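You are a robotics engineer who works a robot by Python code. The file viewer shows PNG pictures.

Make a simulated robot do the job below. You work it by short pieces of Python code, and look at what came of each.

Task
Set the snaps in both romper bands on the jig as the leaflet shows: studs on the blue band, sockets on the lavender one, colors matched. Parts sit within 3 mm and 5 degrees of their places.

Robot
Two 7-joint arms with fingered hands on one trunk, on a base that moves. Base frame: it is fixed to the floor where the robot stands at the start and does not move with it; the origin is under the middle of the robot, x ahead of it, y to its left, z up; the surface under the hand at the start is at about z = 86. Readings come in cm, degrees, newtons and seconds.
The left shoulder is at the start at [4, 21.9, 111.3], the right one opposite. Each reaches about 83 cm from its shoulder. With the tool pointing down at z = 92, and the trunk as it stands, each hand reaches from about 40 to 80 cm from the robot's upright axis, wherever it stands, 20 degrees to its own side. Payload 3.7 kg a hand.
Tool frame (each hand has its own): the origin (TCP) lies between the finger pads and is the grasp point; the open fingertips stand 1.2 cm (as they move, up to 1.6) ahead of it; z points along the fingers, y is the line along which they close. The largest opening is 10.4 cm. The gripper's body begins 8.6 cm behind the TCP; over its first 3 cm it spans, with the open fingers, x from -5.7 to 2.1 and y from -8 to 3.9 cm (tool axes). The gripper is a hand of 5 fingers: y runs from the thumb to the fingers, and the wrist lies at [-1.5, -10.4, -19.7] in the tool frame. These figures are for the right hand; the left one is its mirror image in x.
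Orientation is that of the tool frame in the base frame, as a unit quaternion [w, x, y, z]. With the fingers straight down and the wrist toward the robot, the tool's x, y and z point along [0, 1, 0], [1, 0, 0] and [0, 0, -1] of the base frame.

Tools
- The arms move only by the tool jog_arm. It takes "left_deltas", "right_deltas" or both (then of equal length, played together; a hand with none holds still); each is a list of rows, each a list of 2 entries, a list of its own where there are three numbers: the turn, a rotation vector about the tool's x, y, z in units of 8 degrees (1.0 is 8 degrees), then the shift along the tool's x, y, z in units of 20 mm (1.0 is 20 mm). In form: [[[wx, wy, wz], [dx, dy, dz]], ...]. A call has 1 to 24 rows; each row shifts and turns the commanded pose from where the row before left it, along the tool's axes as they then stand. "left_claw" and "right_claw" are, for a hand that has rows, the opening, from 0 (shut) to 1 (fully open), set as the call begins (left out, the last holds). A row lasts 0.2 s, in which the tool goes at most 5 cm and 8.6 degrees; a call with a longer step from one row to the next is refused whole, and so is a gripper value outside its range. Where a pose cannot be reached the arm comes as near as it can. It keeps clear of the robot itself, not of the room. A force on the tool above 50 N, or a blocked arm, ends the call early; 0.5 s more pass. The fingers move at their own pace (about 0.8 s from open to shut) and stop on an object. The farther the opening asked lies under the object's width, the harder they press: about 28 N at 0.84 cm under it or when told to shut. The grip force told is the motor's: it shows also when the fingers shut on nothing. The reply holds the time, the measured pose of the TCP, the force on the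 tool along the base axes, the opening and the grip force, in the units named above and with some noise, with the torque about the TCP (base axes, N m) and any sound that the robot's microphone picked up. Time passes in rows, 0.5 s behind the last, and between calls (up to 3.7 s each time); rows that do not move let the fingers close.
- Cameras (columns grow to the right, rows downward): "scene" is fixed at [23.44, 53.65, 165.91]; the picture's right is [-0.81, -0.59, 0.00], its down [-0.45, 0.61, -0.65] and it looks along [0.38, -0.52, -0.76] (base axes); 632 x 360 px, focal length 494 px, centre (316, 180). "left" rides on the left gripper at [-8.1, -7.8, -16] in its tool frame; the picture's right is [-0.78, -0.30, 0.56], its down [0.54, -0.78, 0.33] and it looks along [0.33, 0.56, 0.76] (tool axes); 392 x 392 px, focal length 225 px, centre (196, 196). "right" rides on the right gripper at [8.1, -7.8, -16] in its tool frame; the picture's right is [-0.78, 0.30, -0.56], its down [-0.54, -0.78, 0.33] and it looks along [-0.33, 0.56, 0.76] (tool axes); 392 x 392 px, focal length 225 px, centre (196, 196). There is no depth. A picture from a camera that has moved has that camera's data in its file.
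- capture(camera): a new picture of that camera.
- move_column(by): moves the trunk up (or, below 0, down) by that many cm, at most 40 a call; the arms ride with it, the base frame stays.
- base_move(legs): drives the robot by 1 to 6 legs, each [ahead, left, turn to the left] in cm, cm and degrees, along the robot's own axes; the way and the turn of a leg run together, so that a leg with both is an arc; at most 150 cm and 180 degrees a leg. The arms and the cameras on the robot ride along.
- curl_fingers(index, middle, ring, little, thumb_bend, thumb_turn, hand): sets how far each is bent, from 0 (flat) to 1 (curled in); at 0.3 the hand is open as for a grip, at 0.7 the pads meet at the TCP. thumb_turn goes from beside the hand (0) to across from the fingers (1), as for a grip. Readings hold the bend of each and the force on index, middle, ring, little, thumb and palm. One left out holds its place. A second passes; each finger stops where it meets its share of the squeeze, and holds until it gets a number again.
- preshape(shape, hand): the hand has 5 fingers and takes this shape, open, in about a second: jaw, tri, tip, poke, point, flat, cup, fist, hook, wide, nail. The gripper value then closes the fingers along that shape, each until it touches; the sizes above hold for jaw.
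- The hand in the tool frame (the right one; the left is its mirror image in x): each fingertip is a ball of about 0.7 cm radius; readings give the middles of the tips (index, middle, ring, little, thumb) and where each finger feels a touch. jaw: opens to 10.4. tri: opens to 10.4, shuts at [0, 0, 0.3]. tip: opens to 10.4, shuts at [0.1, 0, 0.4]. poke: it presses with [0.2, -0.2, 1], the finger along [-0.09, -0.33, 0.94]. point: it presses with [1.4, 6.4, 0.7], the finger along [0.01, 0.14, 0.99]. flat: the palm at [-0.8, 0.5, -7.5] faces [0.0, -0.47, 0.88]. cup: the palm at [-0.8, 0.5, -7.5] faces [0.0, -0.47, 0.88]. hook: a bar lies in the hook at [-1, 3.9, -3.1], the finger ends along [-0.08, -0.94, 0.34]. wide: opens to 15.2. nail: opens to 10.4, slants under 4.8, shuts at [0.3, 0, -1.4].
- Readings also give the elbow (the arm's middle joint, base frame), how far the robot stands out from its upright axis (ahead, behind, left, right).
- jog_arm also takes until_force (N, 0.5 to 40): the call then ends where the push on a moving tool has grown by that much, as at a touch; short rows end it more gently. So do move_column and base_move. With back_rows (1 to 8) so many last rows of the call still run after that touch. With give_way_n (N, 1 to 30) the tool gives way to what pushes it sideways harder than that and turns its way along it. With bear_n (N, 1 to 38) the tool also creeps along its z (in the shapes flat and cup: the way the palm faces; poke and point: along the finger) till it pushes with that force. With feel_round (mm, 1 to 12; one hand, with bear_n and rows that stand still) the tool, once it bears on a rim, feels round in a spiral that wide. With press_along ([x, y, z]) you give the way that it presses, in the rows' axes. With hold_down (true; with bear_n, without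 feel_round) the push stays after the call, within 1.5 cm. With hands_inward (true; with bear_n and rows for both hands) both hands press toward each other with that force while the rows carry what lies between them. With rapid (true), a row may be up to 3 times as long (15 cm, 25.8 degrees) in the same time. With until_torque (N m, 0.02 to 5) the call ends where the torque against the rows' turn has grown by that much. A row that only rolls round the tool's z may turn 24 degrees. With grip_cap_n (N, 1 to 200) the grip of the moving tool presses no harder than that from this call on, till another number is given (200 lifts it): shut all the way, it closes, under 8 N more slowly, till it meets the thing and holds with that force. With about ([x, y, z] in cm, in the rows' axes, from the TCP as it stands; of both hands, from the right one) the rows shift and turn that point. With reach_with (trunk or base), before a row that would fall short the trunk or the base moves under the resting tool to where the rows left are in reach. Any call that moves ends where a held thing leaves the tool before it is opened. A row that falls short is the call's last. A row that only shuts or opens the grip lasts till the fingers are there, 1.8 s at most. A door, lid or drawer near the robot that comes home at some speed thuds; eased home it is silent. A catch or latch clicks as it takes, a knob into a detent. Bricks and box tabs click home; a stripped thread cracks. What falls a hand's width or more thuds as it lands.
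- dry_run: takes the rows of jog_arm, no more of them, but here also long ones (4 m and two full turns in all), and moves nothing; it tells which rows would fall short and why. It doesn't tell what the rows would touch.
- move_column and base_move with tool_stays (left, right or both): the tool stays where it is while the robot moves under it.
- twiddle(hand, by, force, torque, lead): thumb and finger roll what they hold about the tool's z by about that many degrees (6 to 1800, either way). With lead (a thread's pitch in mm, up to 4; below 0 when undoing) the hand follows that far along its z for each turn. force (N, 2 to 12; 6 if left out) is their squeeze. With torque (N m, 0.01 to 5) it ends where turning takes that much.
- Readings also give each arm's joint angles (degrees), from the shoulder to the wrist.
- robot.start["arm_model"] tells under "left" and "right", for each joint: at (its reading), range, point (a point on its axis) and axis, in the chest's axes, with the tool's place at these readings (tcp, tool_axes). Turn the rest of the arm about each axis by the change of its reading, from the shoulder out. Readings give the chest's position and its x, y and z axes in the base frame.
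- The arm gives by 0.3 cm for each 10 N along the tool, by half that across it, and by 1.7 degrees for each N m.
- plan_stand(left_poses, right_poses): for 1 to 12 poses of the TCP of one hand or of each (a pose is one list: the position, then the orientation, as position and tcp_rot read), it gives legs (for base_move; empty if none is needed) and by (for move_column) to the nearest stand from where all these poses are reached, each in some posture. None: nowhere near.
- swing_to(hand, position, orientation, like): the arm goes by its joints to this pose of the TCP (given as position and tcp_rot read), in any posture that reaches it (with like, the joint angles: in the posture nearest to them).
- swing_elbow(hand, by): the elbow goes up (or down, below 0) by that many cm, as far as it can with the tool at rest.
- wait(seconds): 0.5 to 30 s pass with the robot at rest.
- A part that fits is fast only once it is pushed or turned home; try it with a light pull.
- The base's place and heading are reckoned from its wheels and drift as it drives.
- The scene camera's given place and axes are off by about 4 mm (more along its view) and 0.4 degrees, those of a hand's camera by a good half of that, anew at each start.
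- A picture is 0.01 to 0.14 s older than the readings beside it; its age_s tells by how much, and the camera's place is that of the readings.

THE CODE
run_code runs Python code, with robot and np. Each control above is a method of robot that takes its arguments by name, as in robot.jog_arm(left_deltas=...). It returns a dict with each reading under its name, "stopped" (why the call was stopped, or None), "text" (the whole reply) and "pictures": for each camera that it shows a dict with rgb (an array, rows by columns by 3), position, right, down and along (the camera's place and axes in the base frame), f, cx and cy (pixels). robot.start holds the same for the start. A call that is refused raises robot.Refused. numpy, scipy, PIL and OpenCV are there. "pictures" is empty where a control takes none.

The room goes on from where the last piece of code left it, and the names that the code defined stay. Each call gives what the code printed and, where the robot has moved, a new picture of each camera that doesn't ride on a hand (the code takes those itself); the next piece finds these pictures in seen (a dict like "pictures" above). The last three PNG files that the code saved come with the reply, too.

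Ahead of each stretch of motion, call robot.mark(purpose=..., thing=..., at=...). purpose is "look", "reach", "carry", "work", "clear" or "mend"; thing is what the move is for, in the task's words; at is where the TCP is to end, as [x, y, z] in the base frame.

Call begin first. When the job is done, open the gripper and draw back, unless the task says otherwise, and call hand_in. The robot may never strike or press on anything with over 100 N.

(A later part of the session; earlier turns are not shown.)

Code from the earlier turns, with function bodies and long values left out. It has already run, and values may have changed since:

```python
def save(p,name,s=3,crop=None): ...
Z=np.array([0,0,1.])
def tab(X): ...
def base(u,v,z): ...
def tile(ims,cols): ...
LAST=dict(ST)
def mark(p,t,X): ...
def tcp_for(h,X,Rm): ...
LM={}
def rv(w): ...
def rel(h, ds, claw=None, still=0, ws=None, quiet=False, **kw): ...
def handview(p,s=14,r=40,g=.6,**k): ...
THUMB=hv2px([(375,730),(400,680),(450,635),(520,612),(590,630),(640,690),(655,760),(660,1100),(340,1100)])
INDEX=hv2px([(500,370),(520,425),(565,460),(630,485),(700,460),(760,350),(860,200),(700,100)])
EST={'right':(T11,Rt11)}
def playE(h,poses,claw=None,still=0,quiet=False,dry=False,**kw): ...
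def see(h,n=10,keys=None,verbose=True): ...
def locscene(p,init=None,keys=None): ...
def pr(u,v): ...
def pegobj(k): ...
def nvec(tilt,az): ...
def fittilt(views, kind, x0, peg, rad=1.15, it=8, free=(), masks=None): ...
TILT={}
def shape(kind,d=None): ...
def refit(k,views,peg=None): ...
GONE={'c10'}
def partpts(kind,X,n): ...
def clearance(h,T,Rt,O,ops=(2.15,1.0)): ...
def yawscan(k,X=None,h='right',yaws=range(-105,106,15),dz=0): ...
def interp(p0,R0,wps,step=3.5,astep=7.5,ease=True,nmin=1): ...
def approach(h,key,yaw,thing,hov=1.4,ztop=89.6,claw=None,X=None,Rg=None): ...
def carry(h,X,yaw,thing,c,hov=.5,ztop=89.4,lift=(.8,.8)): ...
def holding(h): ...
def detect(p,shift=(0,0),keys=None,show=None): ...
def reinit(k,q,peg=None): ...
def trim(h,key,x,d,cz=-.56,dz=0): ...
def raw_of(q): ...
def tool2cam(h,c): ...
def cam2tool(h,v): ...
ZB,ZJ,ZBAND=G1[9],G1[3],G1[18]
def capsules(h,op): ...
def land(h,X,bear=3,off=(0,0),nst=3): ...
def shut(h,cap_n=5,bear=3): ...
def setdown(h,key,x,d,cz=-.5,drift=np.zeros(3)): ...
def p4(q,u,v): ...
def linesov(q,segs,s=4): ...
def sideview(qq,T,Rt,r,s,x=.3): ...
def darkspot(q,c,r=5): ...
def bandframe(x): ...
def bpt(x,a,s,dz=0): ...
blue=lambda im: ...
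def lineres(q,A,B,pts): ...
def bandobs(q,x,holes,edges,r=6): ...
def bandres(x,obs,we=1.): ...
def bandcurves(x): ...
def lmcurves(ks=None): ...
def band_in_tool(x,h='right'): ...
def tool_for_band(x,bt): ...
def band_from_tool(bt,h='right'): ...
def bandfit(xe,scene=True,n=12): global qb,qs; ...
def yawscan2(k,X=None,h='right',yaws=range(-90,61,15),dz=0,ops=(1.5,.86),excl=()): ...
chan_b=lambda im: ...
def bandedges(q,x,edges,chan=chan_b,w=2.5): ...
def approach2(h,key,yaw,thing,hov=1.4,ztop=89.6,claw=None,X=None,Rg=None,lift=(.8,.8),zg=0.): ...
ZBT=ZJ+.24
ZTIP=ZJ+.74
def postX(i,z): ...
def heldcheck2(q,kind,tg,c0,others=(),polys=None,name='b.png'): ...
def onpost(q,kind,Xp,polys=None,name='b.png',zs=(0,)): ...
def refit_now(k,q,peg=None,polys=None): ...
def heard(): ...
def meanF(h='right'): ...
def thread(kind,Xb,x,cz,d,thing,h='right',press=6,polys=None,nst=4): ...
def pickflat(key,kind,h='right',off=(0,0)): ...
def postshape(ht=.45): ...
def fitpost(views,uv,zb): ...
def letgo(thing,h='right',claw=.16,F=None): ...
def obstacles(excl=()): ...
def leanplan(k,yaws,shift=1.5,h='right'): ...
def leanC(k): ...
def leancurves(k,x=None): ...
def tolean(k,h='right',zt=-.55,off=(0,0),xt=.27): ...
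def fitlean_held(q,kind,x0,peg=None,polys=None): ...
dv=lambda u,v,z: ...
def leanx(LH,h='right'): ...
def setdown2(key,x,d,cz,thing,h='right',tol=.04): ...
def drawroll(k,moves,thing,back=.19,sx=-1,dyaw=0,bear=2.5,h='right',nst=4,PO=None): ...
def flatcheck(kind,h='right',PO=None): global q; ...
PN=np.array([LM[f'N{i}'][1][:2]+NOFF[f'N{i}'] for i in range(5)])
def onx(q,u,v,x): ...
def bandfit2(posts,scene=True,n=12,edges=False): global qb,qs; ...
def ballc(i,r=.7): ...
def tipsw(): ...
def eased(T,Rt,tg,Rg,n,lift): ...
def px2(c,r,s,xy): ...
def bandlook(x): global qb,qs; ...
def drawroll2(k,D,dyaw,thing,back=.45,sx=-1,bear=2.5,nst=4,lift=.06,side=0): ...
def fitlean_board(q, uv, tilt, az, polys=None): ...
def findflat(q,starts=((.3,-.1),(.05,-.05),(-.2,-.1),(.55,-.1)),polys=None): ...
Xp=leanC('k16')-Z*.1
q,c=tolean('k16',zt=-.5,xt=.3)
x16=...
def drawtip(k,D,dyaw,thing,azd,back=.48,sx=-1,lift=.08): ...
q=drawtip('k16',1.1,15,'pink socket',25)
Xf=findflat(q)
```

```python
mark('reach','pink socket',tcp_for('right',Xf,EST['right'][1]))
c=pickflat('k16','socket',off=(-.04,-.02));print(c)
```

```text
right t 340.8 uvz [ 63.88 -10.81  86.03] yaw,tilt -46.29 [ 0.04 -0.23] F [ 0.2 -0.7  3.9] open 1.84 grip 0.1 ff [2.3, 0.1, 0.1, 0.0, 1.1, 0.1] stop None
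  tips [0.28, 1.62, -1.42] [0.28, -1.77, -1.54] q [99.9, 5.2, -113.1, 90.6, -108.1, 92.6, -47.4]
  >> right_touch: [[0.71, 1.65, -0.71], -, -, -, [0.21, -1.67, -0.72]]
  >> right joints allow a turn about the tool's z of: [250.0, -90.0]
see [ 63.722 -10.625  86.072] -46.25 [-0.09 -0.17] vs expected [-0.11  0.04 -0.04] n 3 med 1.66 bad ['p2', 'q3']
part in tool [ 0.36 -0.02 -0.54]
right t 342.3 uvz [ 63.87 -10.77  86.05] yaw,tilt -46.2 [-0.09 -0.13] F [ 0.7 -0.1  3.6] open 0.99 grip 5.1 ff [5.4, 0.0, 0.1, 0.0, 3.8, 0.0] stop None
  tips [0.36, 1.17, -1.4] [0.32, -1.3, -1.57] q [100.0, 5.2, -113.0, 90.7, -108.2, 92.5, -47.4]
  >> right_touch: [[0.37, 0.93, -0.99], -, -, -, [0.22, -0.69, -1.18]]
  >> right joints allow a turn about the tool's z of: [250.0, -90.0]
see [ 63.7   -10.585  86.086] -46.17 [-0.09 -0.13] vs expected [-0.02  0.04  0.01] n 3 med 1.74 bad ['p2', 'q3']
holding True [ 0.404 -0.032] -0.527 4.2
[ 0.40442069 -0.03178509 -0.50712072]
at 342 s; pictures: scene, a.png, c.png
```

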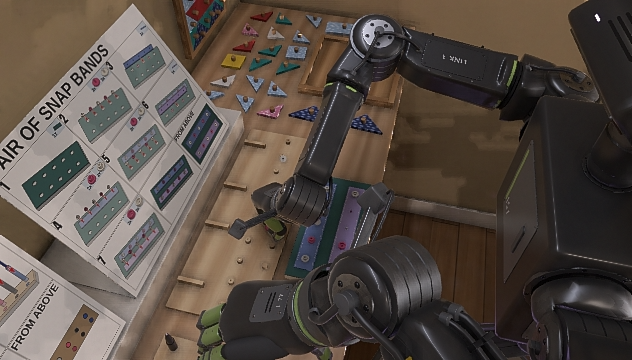

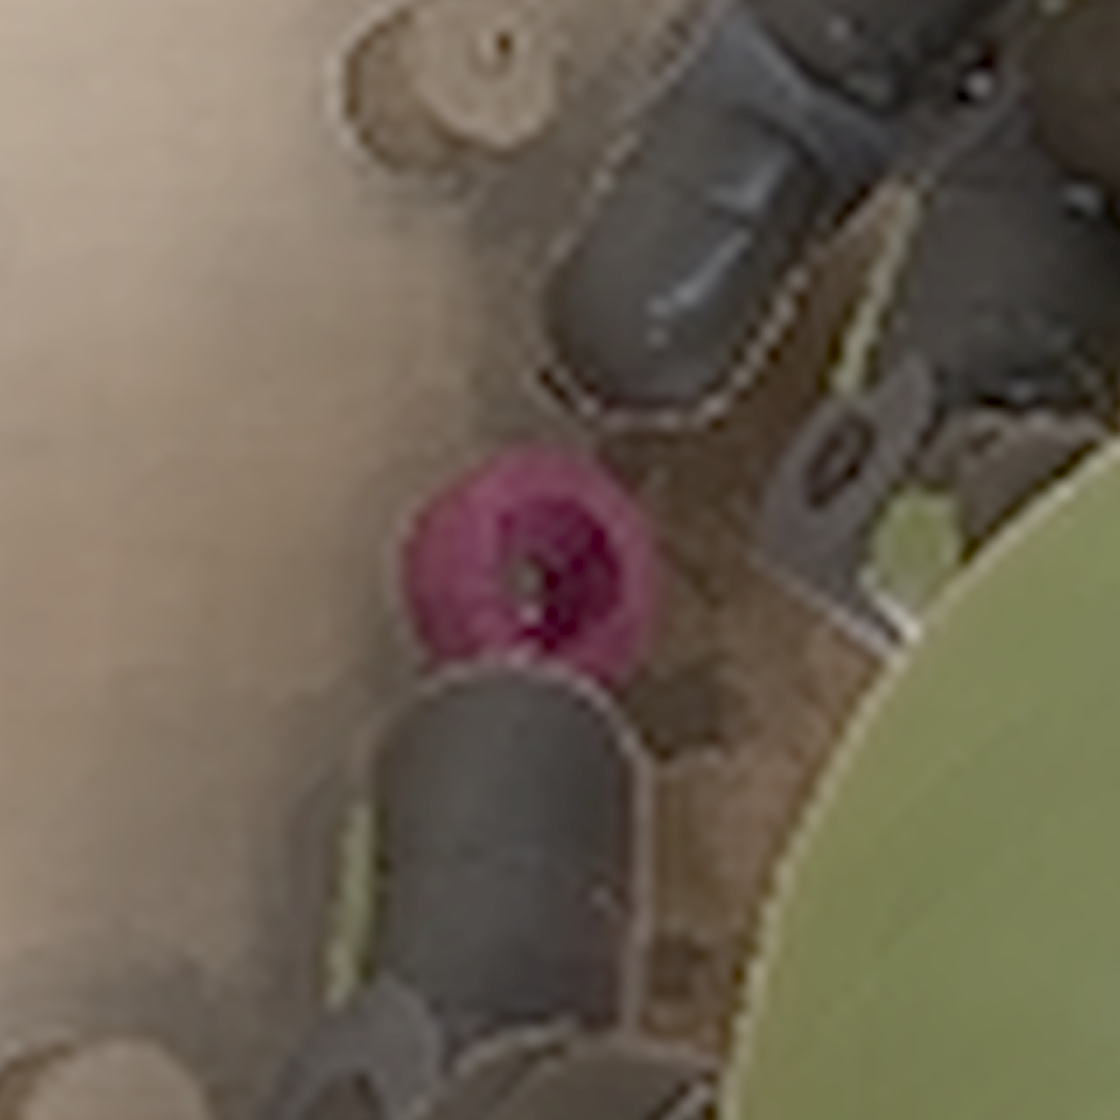

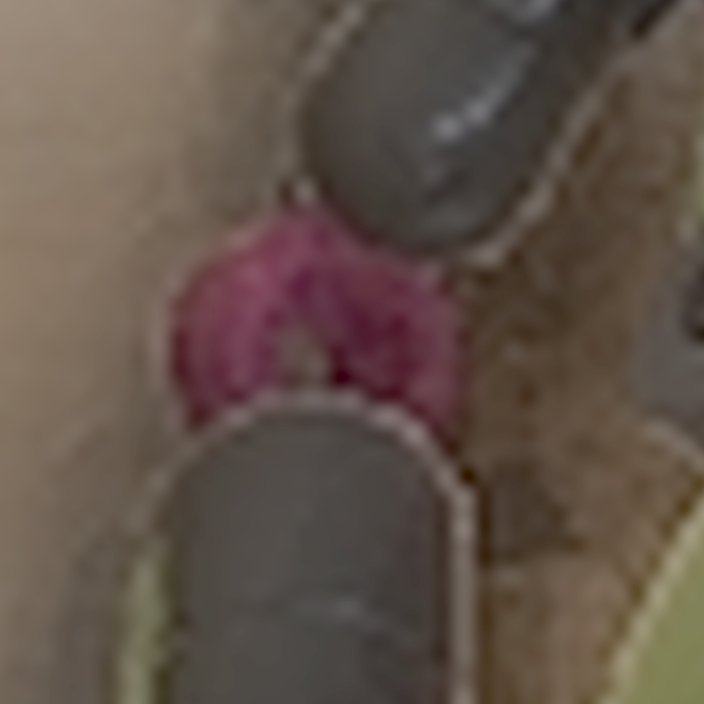

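```python
GONE.add('k16')
T,Rt=EST['right'];EST['right']=(T+dv(.08,-.1,-.04),Rt)
cS=np.array([.41,-.07,-.52])
PN[3]=np.array([49.315,-17.305])
tgX=base(*PN[3],ZTIP);Xb=base(*PN[3],ZBT)
q=carry('right',tgX,-25,'pink socket',cS,hov=.38,ztop=89.5,lift=(.3,.7,.8))
x,d=heldcheck2(q,'socket',tgX,cS)
xx,e,v=fitpost([q],PN[2],ZBT);print(PN[2],xx.round(3),round(e,1));qN3=q
```

```text
right t 344.9 uvz [ 49.32 -17.69  88.09] yaw,tilt -24.86 [-0.11 -0.04] F [0.2 0.7 0. ] open 0.83 grip 5.1 ff [4.7, 0.0, 0.1, 0.1, 5.6, 0.0] stop None
  tips [0.36, 1.17, -1.4] [0.19, -1.39, -1.55] q [107.0, 22.8, -115.0, 136.8, -117.0, 94.1, -39.9]
  >> right_touch: [[0.05, 0.57, -0.94], -, -, -, [0.14, -0.77, -0.85]]
  >> right joints allow a turn about the tool's z of: [260.0, -90.0]
see [ 49.296 -17.795  88.001] -24.91 [-0.08 -0.1 ] vs expected [ 0.09 -0.09 -0.06] n 10 med 0.06 bad []
held [ 0.492 -0.143] 4.7 tilted fit [ 0.418 -0.123  0.136 -0.033] 4.5 to target (tool) [-0.04  -0.046  0.322]
[ 49.368 -13.075] [ 49.356 -13.145  49.319 -13.061] 8.2
at 345 s; pictures: scene, b.png
```

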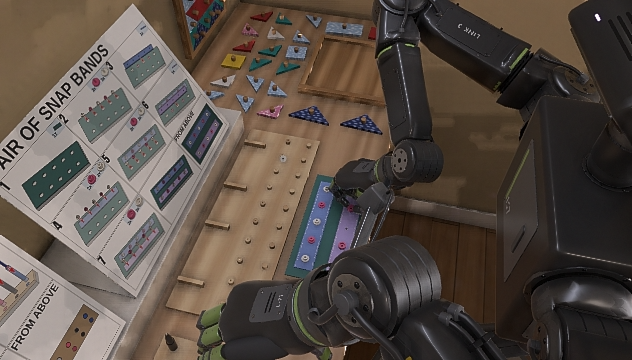

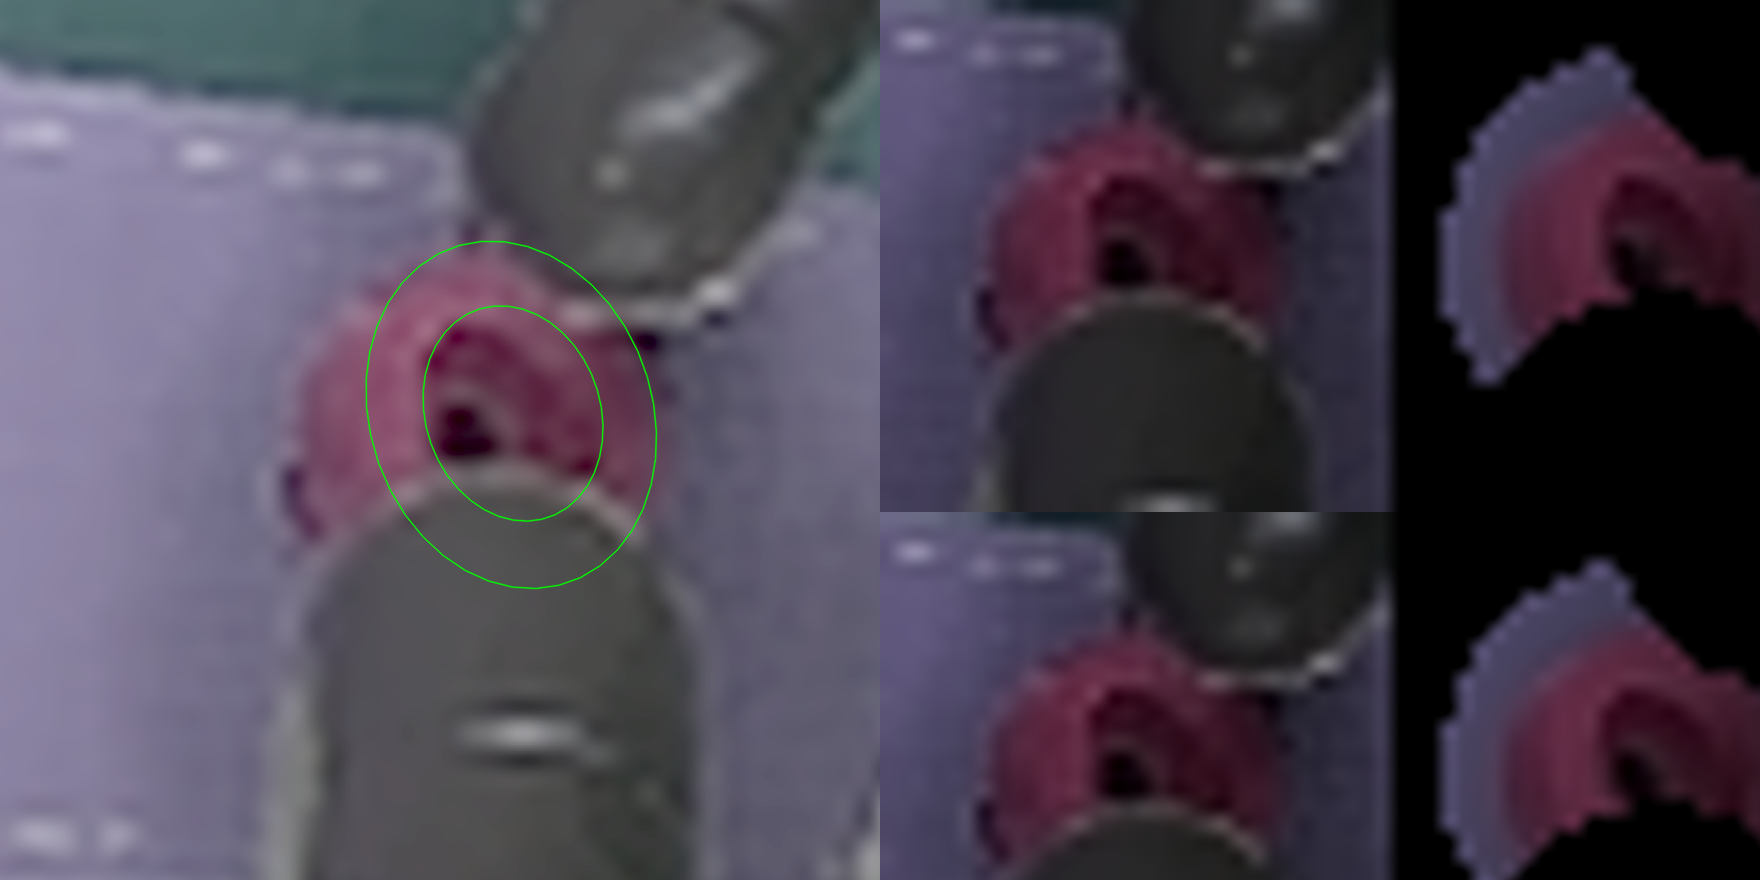

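```python
x,d=thread('socket',Xb,np.array([.445,-.105]),-.46,np.array([0,-.05,.22]),'pink socket',nst=6,press=9)
```

```text
right t 346.5 uvz [ 49.27 -17.82  87.45] yaw,tilt -24.86 [-0.17 -0.19] F [ 0.7 -0.7  0. ] open 0.84 grip 5.6 ff [4.7, 0.1, 0.1, 0.1, 5.6, 0.0] stop None
  tips [0.36, 1.17, -1.4] [0.19, -1.39, -1.55] q [106.2, 22.4, -115.7, 136.6, -118.0, 94.1, -39.3]
  >> right_touch: [[0.1, 0.5, -0.85], -, -, -, [0.07, -0.8, -0.97]]
  >> right joints allow a turn about the tool's z of: [250.0, -90.0]
[-0.33  0.07 -0.17]
see [ 49.232 -17.781  87.445] -24.88 [-0.16 -0.14] vs expected [-0.06  0.01 -0.56] n 10 med 0.06 bad ['K1']
bottom over band 0.208
right t 347.9 uvz [ 49.31 -17.63  87.17] yaw,tilt -24.78 [ 0.04 -0.11] F [-0.1  0.1  6.2] open 1.03 grip 4.8 ff [6.6, 0.1, 0.1, 0.1, 8.1, 0.1] stop None
  tips [0.36, 1.17, -1.4] [0.19, -1.28, -1.58] q [105.8, 22.2, -116.0, 136.5, -118.8, 94.1, -39.0]
  >> right_touch: [[0.0, 0.6, -1.04], -, -, -, [0.12, -0.75, -1.1]]
  >> right joints allow a turn about the tool's z of: [250.0, -90.0]
  >> heard: snap
[-0.45 -0.36  6.39]
see [ 49.276 -17.696  87.176] -24.87 [ 0.08 -0.04] vs expected [ 0.04  0.09 -0.27] n 10 med 0.08 bad []
bottom over band -0.062 ['heard: snap']
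at 349 s; pictures: scene, b.png
```

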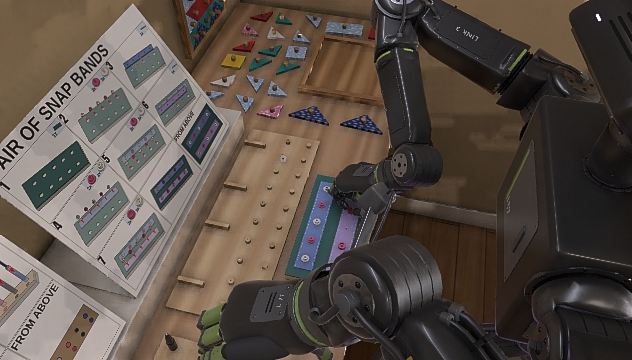

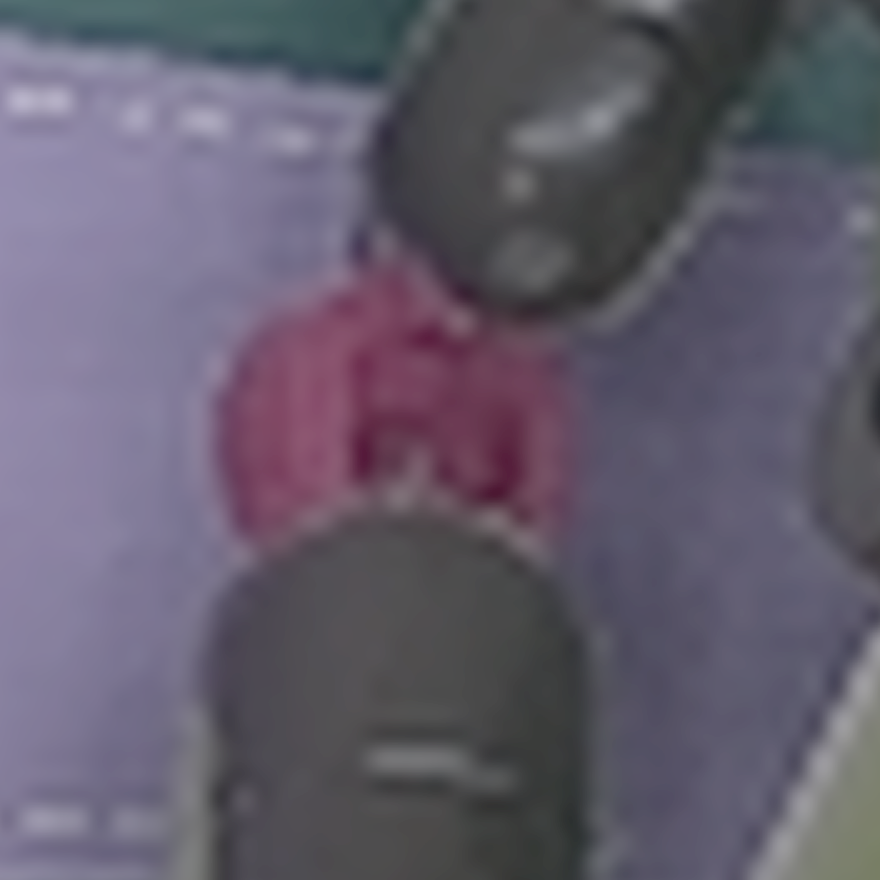

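```python
LM['K3']=['socket',np.array([*PN[3],ZBT])]
leanplan('k9',(32,36,40),shift=1.6);leanplan('k9',(32,36,40),shift=1.95)
letgo('pink socket',claw=.18)
Xp=leanC('k9')-Z*.1
q=approach2('right','k9',21,'white socket',hov=1.4,ztop=89.5,claw=.18,lift=(.8,),X=Xp)
x9,v=fitlean_held(q,'socket',TILT['k9'][1],'q8',[THUMB+[-2,4],INDEX+[2,-4]])
save(tile([handview(q,s=14,r=35,curves=leancurves('k9')),handview(q,s=14,r=35,curves=leancurves('k9',x9))],2),'a.png',1)
```

```text
k9 pinch [ 66.43 -28.12  87.11] peg dist 0.98 flat [ 66.22 -27.53  86.61] ideal 21.4
  yaw 32 0.35 q8 0.21 p8 every row is in reach
  yaw 36 0.3 q8 0.39 p8 every row is in reach
  yaw 40 0.25 q8 0.43 q8 every row is in reach
k9 pinch [ 66.43 -28.12  87.11] peg dist 0.98 flat [ 66.09 -27.2   86.61] ideal 21.4
  yaw 32 0.35 q8 0.04 p8 every row is in reach
  yaw 36 0.3 q8 0.18 p8 every row is in reach
  yaw 40 0.25 q8 0.37 p8 every row is in reach
right t 352.9 uvz [ 66.66 -28.37  87.84] yaw,tilt 20.91 [-0.24 -0.08] F [ 0.3 -0.2 -0.5] open 1.95 grip 0.1 ff [0.0, 0.1, 0.0, 0.0, 0.1, 0.0] stop None
  tips [0.35, 1.71, -1.39] [0.28, -1.66, -1.54] q [109.5, 51.0, -123.2, 106.5, -110.4, 40.0, -133.8]
  >> right joints allow a turn about the tool's z of: [340.0, -10.0]
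see [ 66.732 -28.447  87.873] 20.9 [-0.21 -0.07] vs expected [ 0.08 -0.12 -0.14] n 9 med 0.06 bad []
part in tool [ 0.41 -0.17  0.76]
lean fit [ 66.44 -28.27   0.43  45.76 114.38] 5.4
at 353 s; pictures: scene, a.png
```

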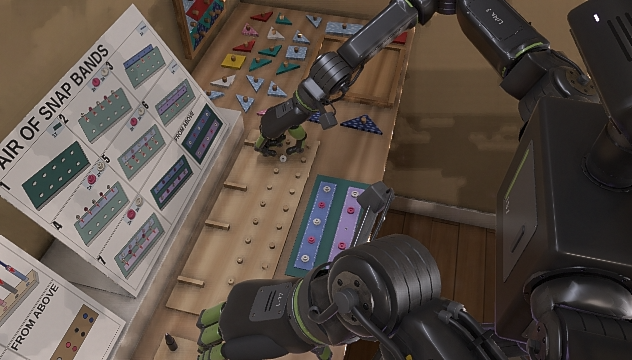

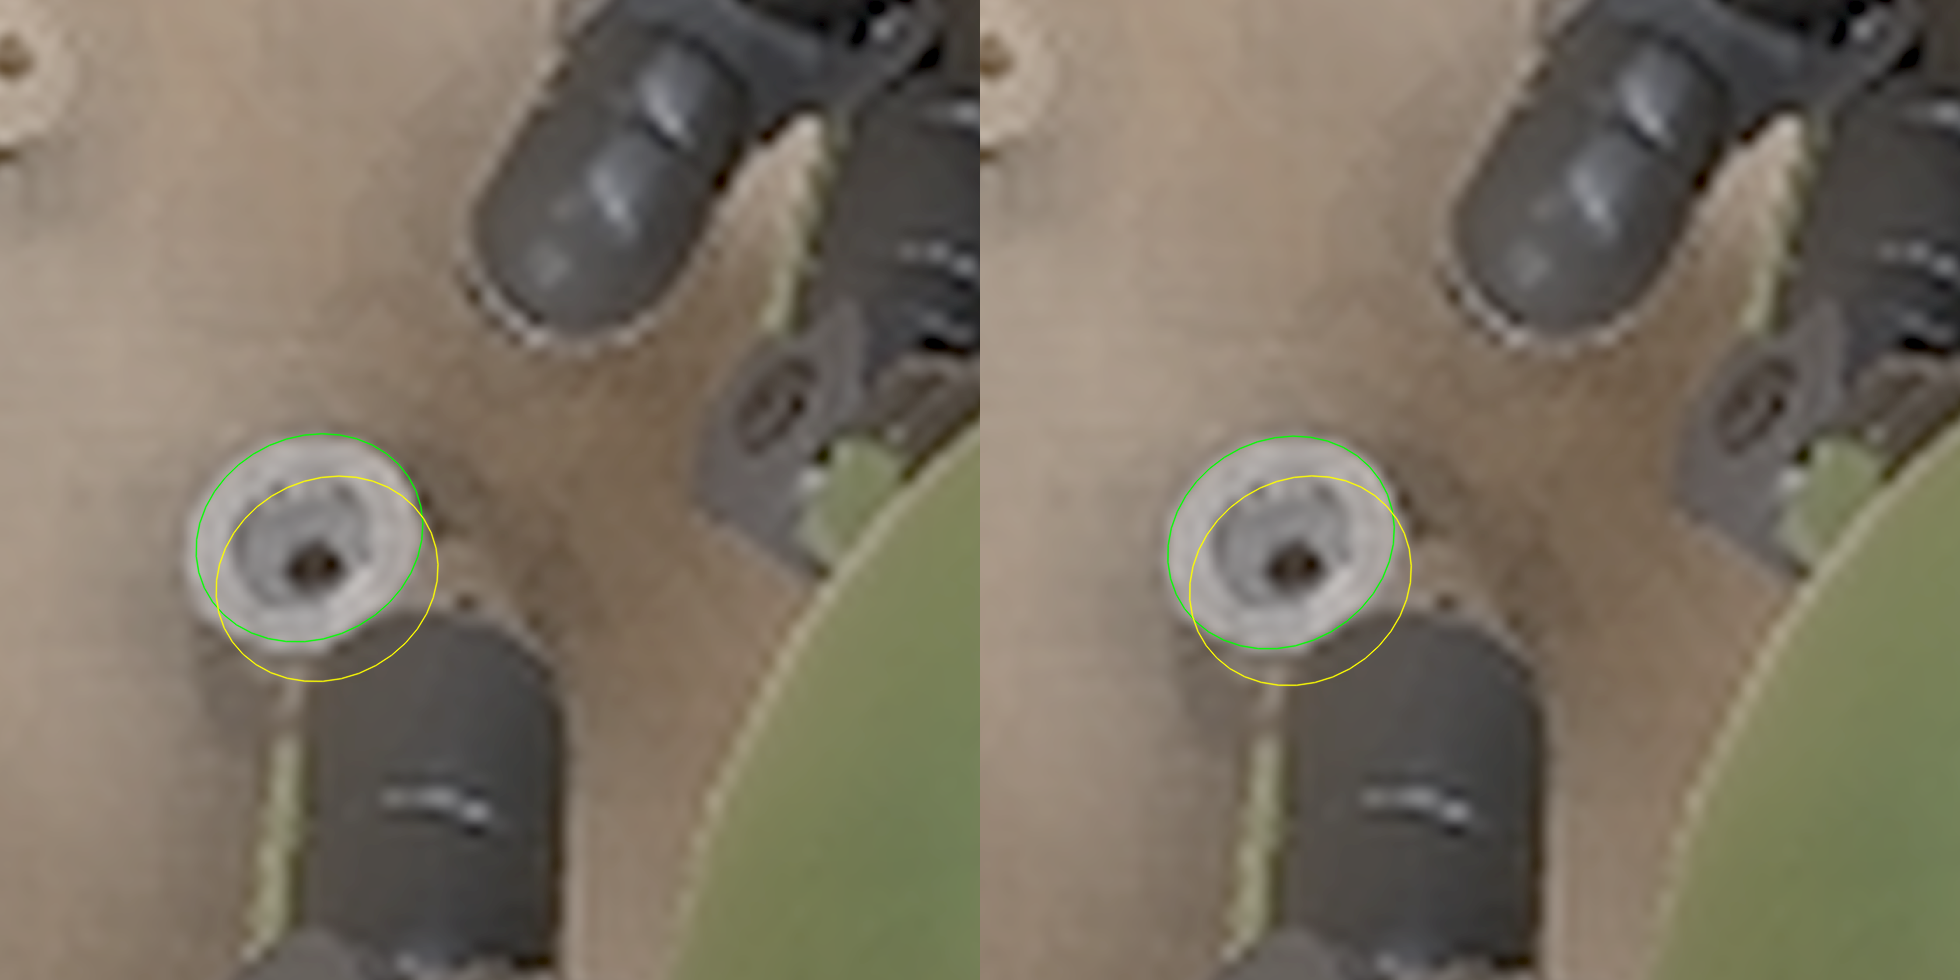

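```python
TILT['k9'][1]=np.array([66.43,-28.24,.49,45.6,113.])
for uv in((66.3,-27.3),(66.6,-27.3),(66.9,-27.3),(67.2,-27.3)): print(uv);yawscan2('k9',X=base(*uv,ZB),ops=(1.8,1.0),yaws=(15,21,26,30))
q,c=tolean('k9',zt=-.5,xt=.3,off=(-.03,0))
if abs(c[0]-.3)<.15 and abs(c[1]+.12)<.17 and abs(c[2]+.5)<.15:
    rel('right',[],still=4,claw=0,grip_cap_n=3.5)
    q=see('right');x9,v=fitlean_held(q,'socket',TILT['k9'][1],'q8')
    save(tile([handview(q,s=18,r=25),handview(q,s=18,r=25,curves=leancurves('k9'))],2),'b.png',1)
```

```text
(66.3, -27.3)
k9   15:-0.04(p8) 21:-0.08(p8) 26:-0.04(p8) 30:0.06(p8)
(66.6, -27.3)
k9   15:0.07(p8) 21:0.05(p8) 26:0.13(p8) 30:0.25
(66.9, -27.3)
k9   15:0.25 21:0.26 26:0.31 30:0.23
(67.2, -27.3)
k9   15:0.37 21:0.25 26:0.14(q8) 30:0.06(q8)
right t 353.9 uvz [ 66.54 -28.38  86.82] yaw,tilt 20.91 [-0.24 -0.08] F [-0.2 -0.  -0.2] open 1.95 grip 0.0 ff [0.1, 0.0, 0.0, 0.0, 0.0, 0.1] stop None
  tips [0.35, 1.71, -1.39] [0.28, -1.66, -1.54] q [107.9, 50.8, -123.3, 106.6, -112.9, 39.3, -131.9]
  >> right joints allow a turn about the tool's z of: [330.0, -10.0]
see [ 66.573 -28.266  86.698] 20.89 [-0.21 -0.05] vs expected [-0.01  0.06  0.  ] n 8 med 0.08 bad []
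part in tool [ 0.27 -0.13 -0.5 ]
right t 356.0 uvz [ 66.49 -28.1   86.85] yaw,tilt 20.91 [-0.24 -0.08] F [-0.7  1.   2.3] open 0.86 grip 2.8 ff [3.7, 0.0, 0.0, 0.0, 3.9, 0.0] stop None
  tips [0.27, 1.02, -1.33] [0.29, -1.38, -1.44] q [107.9, 50.8, -123.3, 106.6, -112.8, 39.3, -132.0]
  >> right_touch: [[-0.02, 0.47, -0.84], -, -, -, [0.1, -0.79, -1.01]]
  >> right joints allow a turn about the tool's z of: [330.0, -10.0]
see [ 66.572 -28.241  86.764] 20.97 [-0.18 -0.04] vs expected [-0.    0.03  0.07] n 8 med 0.1 bad []
lean fit [ 66.42 -28.17   0.46  43.04 123.04] 5.6
at 356 s; pictures: scene, b.png
```

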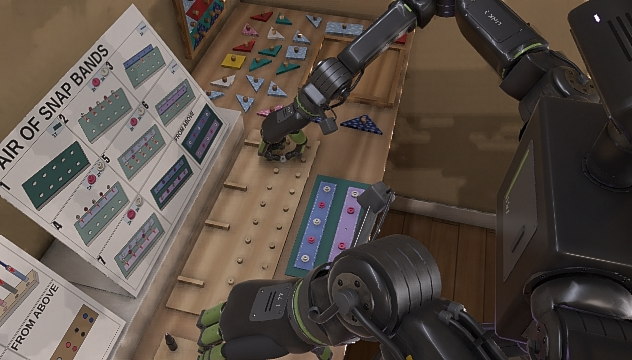

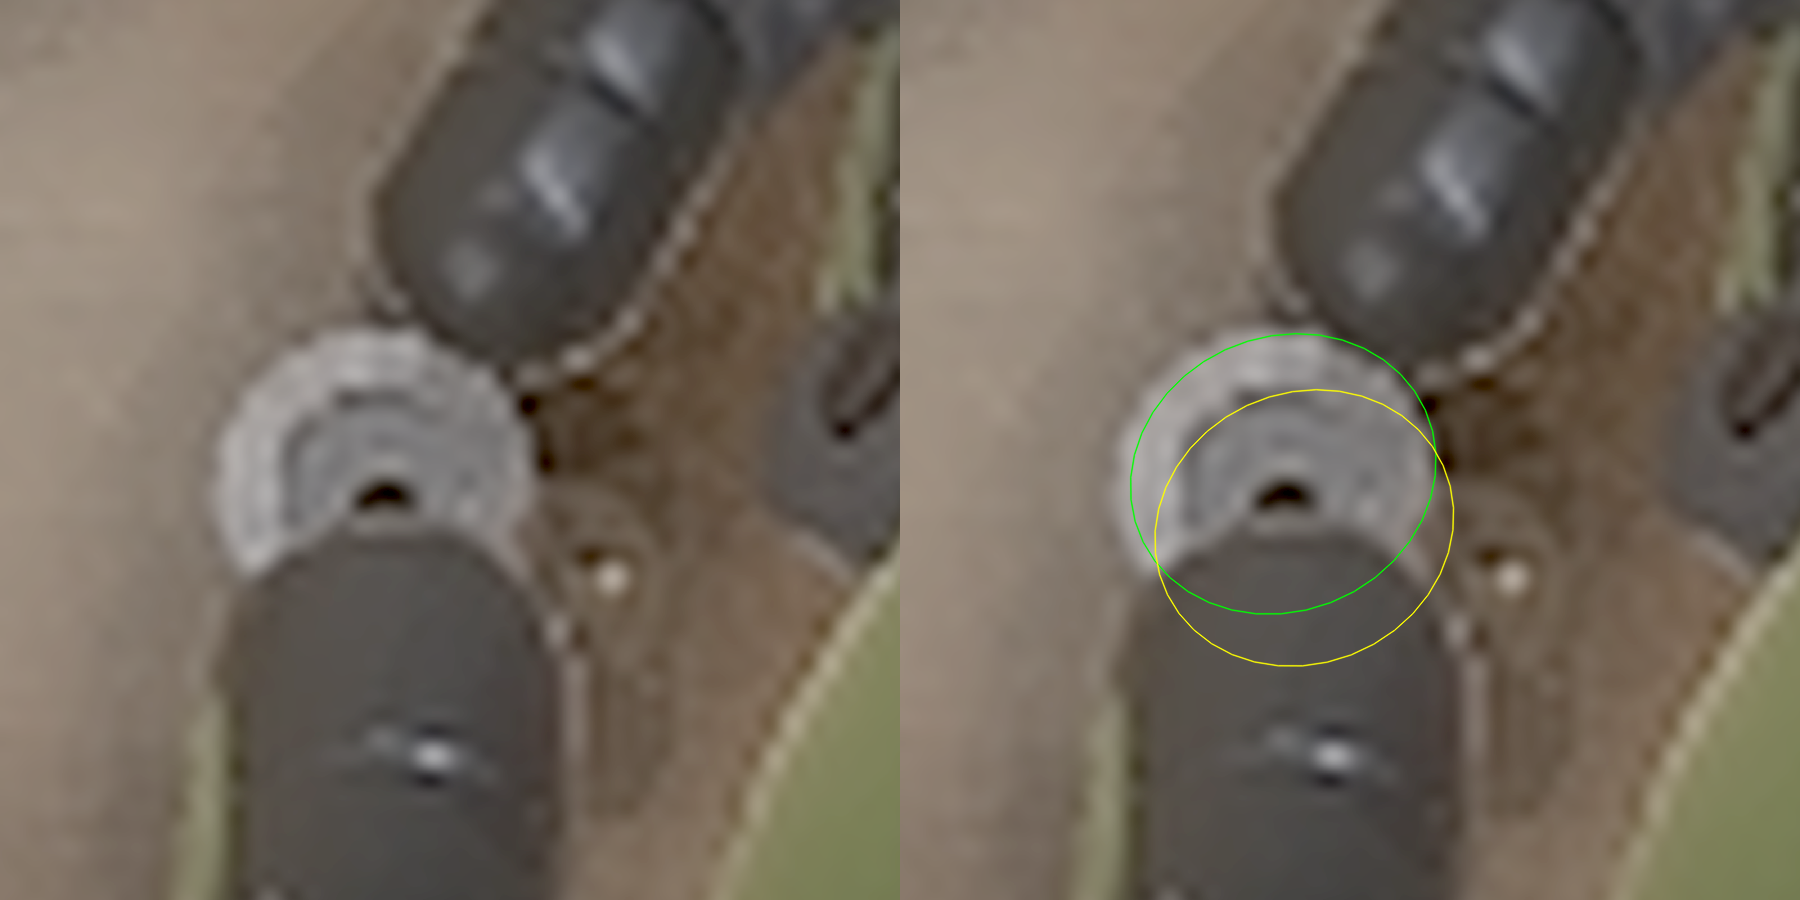

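```python
q=drawtip('k9',1.3,0,'white socket',67,back=.35,lift=.1)
Xf=findflat(q);print(tab(Xf))
LM['k9']=['socket',np.array([*tab(Xf)[:2],ZB])];TILT9=TILT.pop('k9');yawscan2('k9',ops=(1.8,1.0),yaws=(15,21,26))
```

```text
right t 357.2 uvz [ 67.01 -27.07  86.83] yaw,tilt 20.91 [-0.24 -0.08] F [ 0.4 -0.6 -0.8] open 0.86 grip 3.2 ff [3.1, 0.0, 0.0, 0.0, 3.8, 0.0] stop None
  tips [0.27, 1.02, -1.33] [0.29, -1.38, -1.44] q [107.3, 48.7, -122.5, 105.6, -113.1, 39.8, -130.5]
  >> right_touch: [[0.07, 0.51, -0.81], -, -, -, [-0.06, -0.76, -0.84]]
  >> right joints allow a turn about the tool's z of: [330.0, -20.0]
right t 359.0 uvz [ 66.98 -27.41  86.57] yaw,tilt 20.91 [-0.24 -0.08] F [-0.3  0.   0.3] open 1.72 grip 0.1 ff [0.1, 0.0, 0.0, 0.0, 0.1, 0.1] stop None
  tips [0.36, 1.62, -1.24] [0.32, -1.66, -1.54] q [107.0, 49.0, -122.7, 105.2, -112.9, 39.3, -131.2]
  >> right joints allow a turn about the tool's z of: [340.0, -10.0]
see [ 67.184 -27.464  86.571] 20.89 [-0.18 -0.05] vs expected [-0.02 -0.09 -0.13] n 8 med 0.06 bad []
[(np.float64(5.09), [0.35, -0.11]), (np.float64(6.44), [0.1, 0.0]), (np.float64(6.92), [-0.12, 0.02]), (np.float64(6.33), [0.48, -0.2])]
flat fit [ 0.355 -0.11 ] -0.04 5.1 [ 0.347 -0.1    0.023 -0.025] 5.0
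[ 66.9556701  -27.17157567  86.61310021]
k9   15:0.34 21:0.32 26:0.38
at 359 s; pictures: scene, b.png
```

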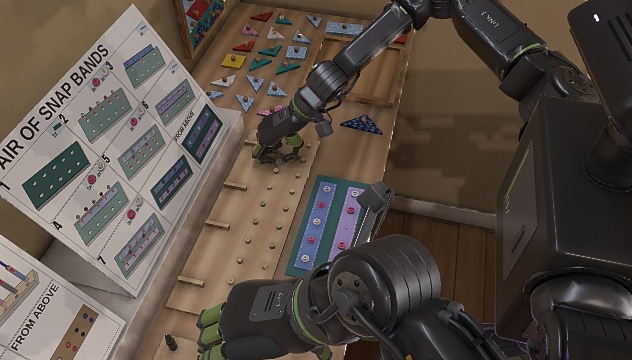

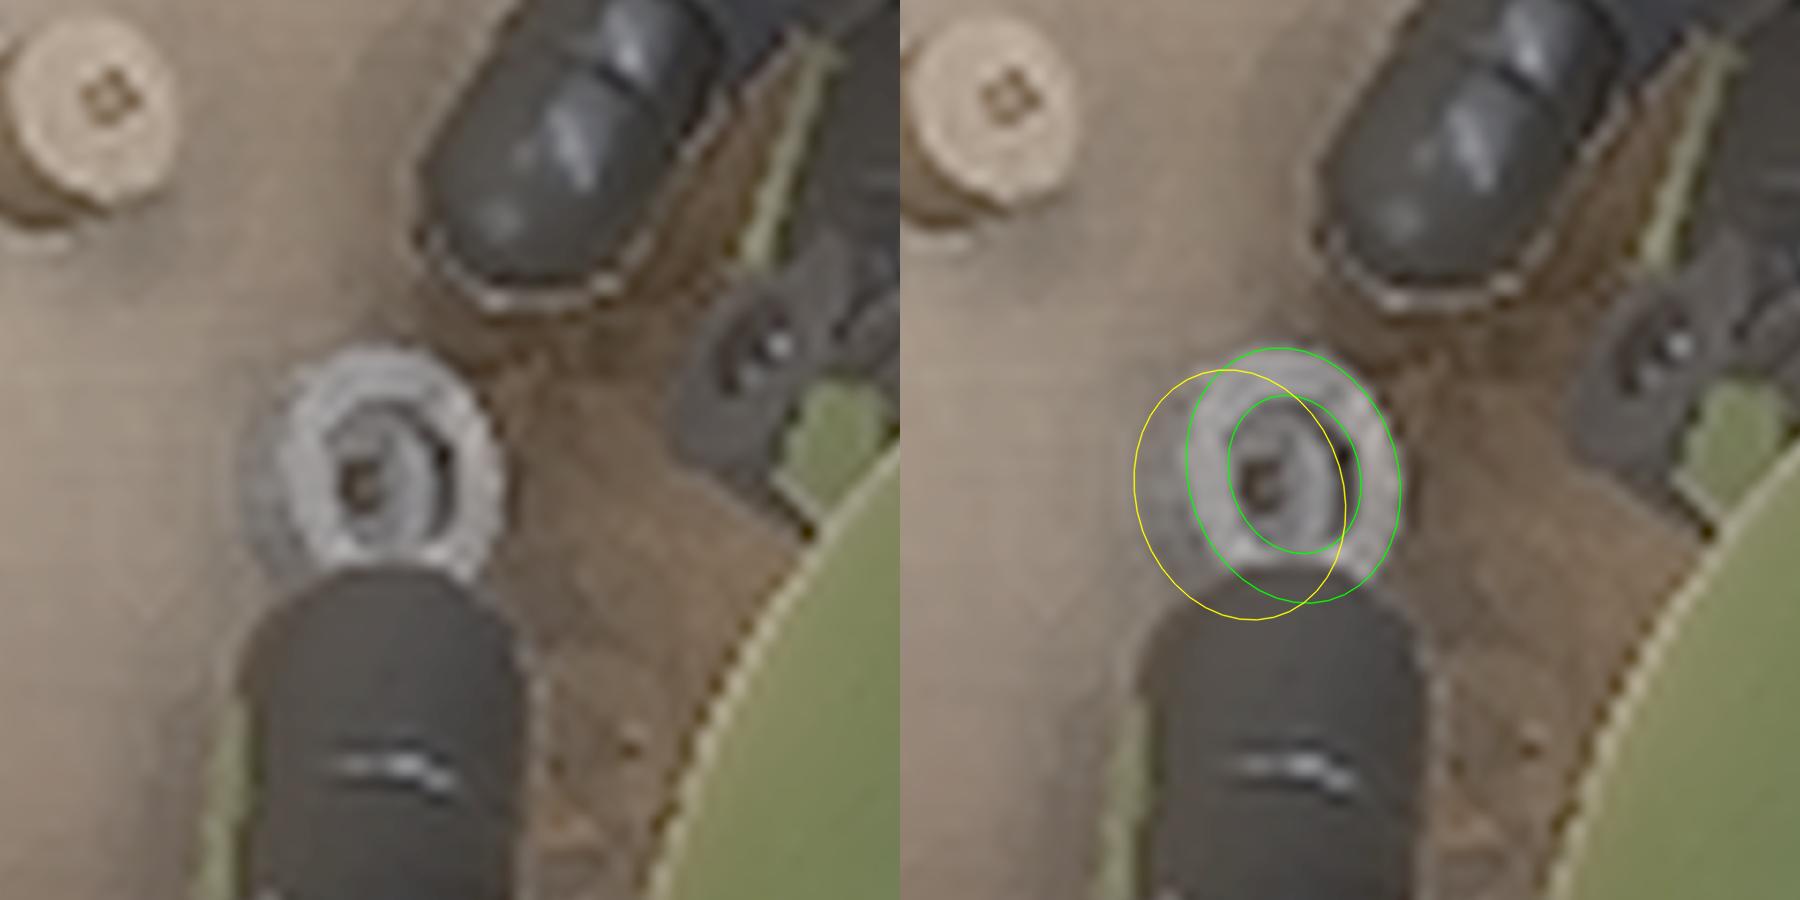

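```python
mark('reach','white socket',tcp_for('right',Xf,EST['right'][1]))
c=pickflat('k9','socket',off=(-.04,-.02));print(c)
```

```text
right t 360.2 uvz [ 67.15 -27.39  86.02] yaw,tilt 20.76 [-0.08 -0.08] F [-0.5 -0.1  2.5] open 1.77 grip 0.1 ff [2.5, 0.0, 0.0, 0.0, 0.0, 0.0] stop None
  tips [0.41, 1.69, -1.38] [0.32, -1.66, -1.54] q [106.2, 48.8, -122.6, 105.0, -114.0, 38.9, -130.5]
  >> right_touch: [[0.63, 1.42, -0.75], -, -, -, -]
  >> right joints allow a turn about the tool's z of: [330.0, -10.0]
see [ 67.234 -27.399  86.078] 20.88 [-0.09  0.02] vs expected [ 0.06  0.02 -0.03] n 8 med 0.14 bad []
part in tool [ 0.31 -0.18 -0.53]
right t 361.8 uvz [ 67.1  -27.34  86.1 ] yaw,tilt 20.91 [-0.08  0.08] F [0.  0.9 2.9] open 0.98 grip 5.1 ff [5.6, 0.1, 0.1, 0.0, 4.0, 0.0] stop None
  tips [0.33, 1.15, -1.43] [0.27, -1.29, -1.58] q [106.2, 48.9, -122.6, 105.1, -114.0, 38.9, -130.5]
  >> right_touch: [[0.13, 0.77, -0.89], -, -, -, [0.17, -0.83, -1.08]]
  >> right joints allow a turn about the tool's z of: [330.0, -10.0]
see [ 67.182 -27.354  86.04 ] 20.93 [-0.17  0.06] vs expected [-0.05  0.04 -0.04] n 8 med 0.1 bad []
holding True [ 0.354 -0.117] -0.572 5.3
[ 0.35427607 -0.11748765 -0.55236474]
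at 362 s; pictures: scene, a.png, c.png
```

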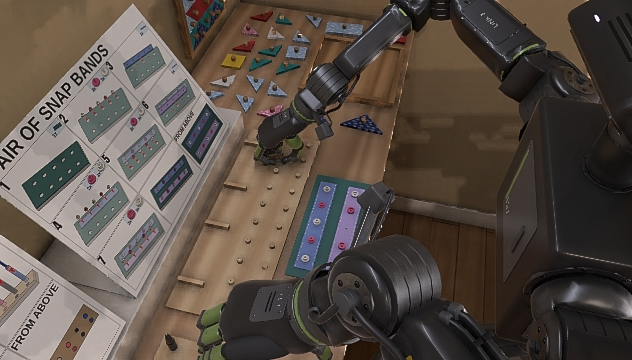

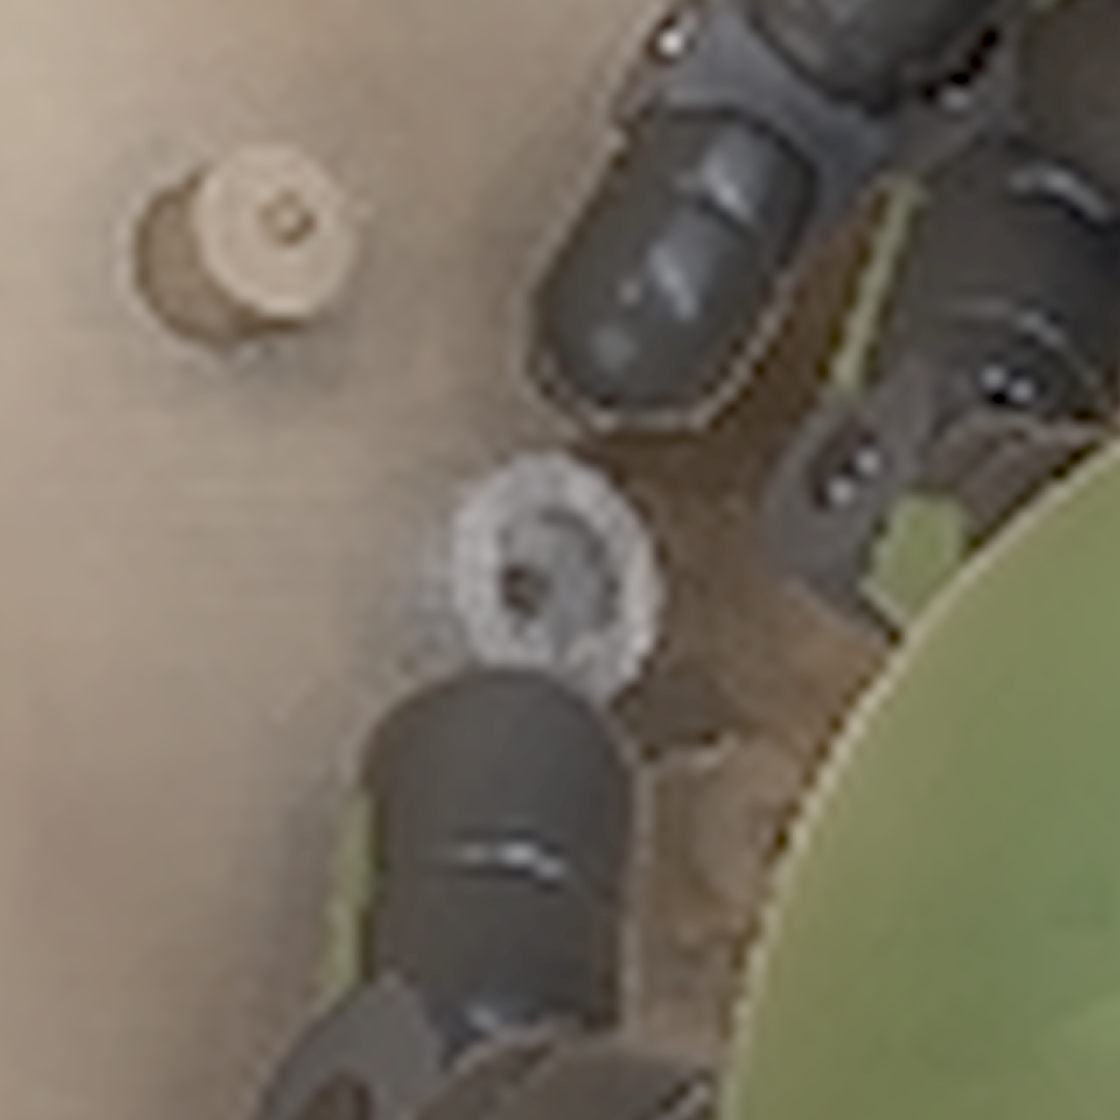

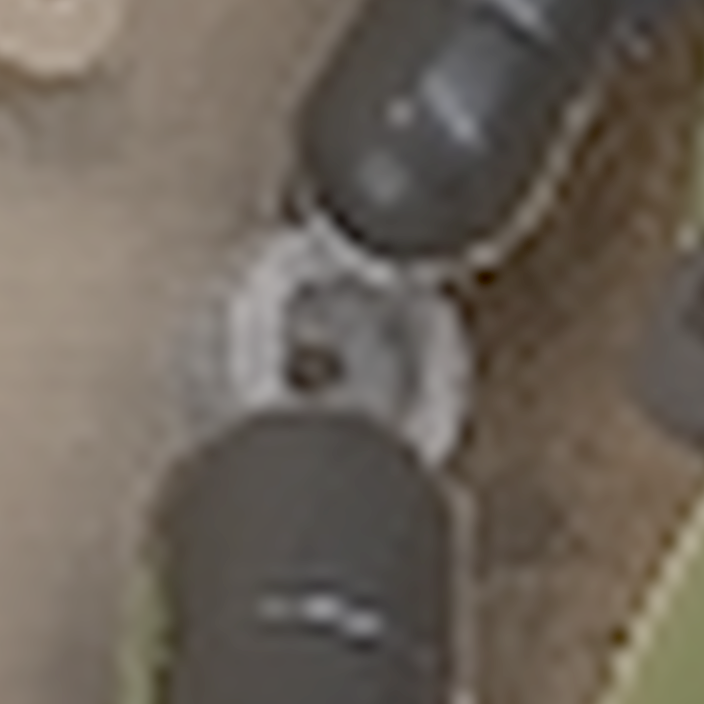

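```python
GONE.add('k9')
cS=np.array([.37,-.12,-.5])
PN[2]=np.array([49.358,-13.11])
tgX=base(*PN[2],ZTIP);Xb=base(*PN[2],ZBT)
q=carry('right',tgX,-5,'white socket',cS,hov=.38,ztop=89.5,lift=(.3,.7,.8))
x,d=heldcheck2(q,'socket',tgX,cS)
```

```text
right t 364.6 uvz [ 49.39 -13.51  87.92] yaw,tilt -5.03 [-0.2  -0.12] F [-0.1  0.3 -0.8] open 0.87 grip 5.4 ff [3.7, 0.0, 0.0, 0.1, 3.6, 0.0] stop None
  tips [0.39, 1.01, -1.36] [0.17, -1.3, -1.53] q [104.1, 22.2, -111.5, 136.6, -124.6, 88.8, -56.5]
  >> right_touch: [[0.1, 0.44, -0.91], -, -, -, [0.24, -0.84, -1.09]]
  >> right joints allow a turn about the tool's z of: [270.0, -70.0]
see [ 49.278 -13.511  88.002] -5.11 [-0.26 -0.27] vs expected [-0.17 -0.02 -0.08] n 10 med 0.06 bad ['K0']
held [ 0.387 -0.133] 5.3 tilted fit [ 0.362 -0.119  0.089 -0.052] 4.9 to target (tool) [0.019 0.176 0.303]
at 365 s; pictures: scene, b.png
```

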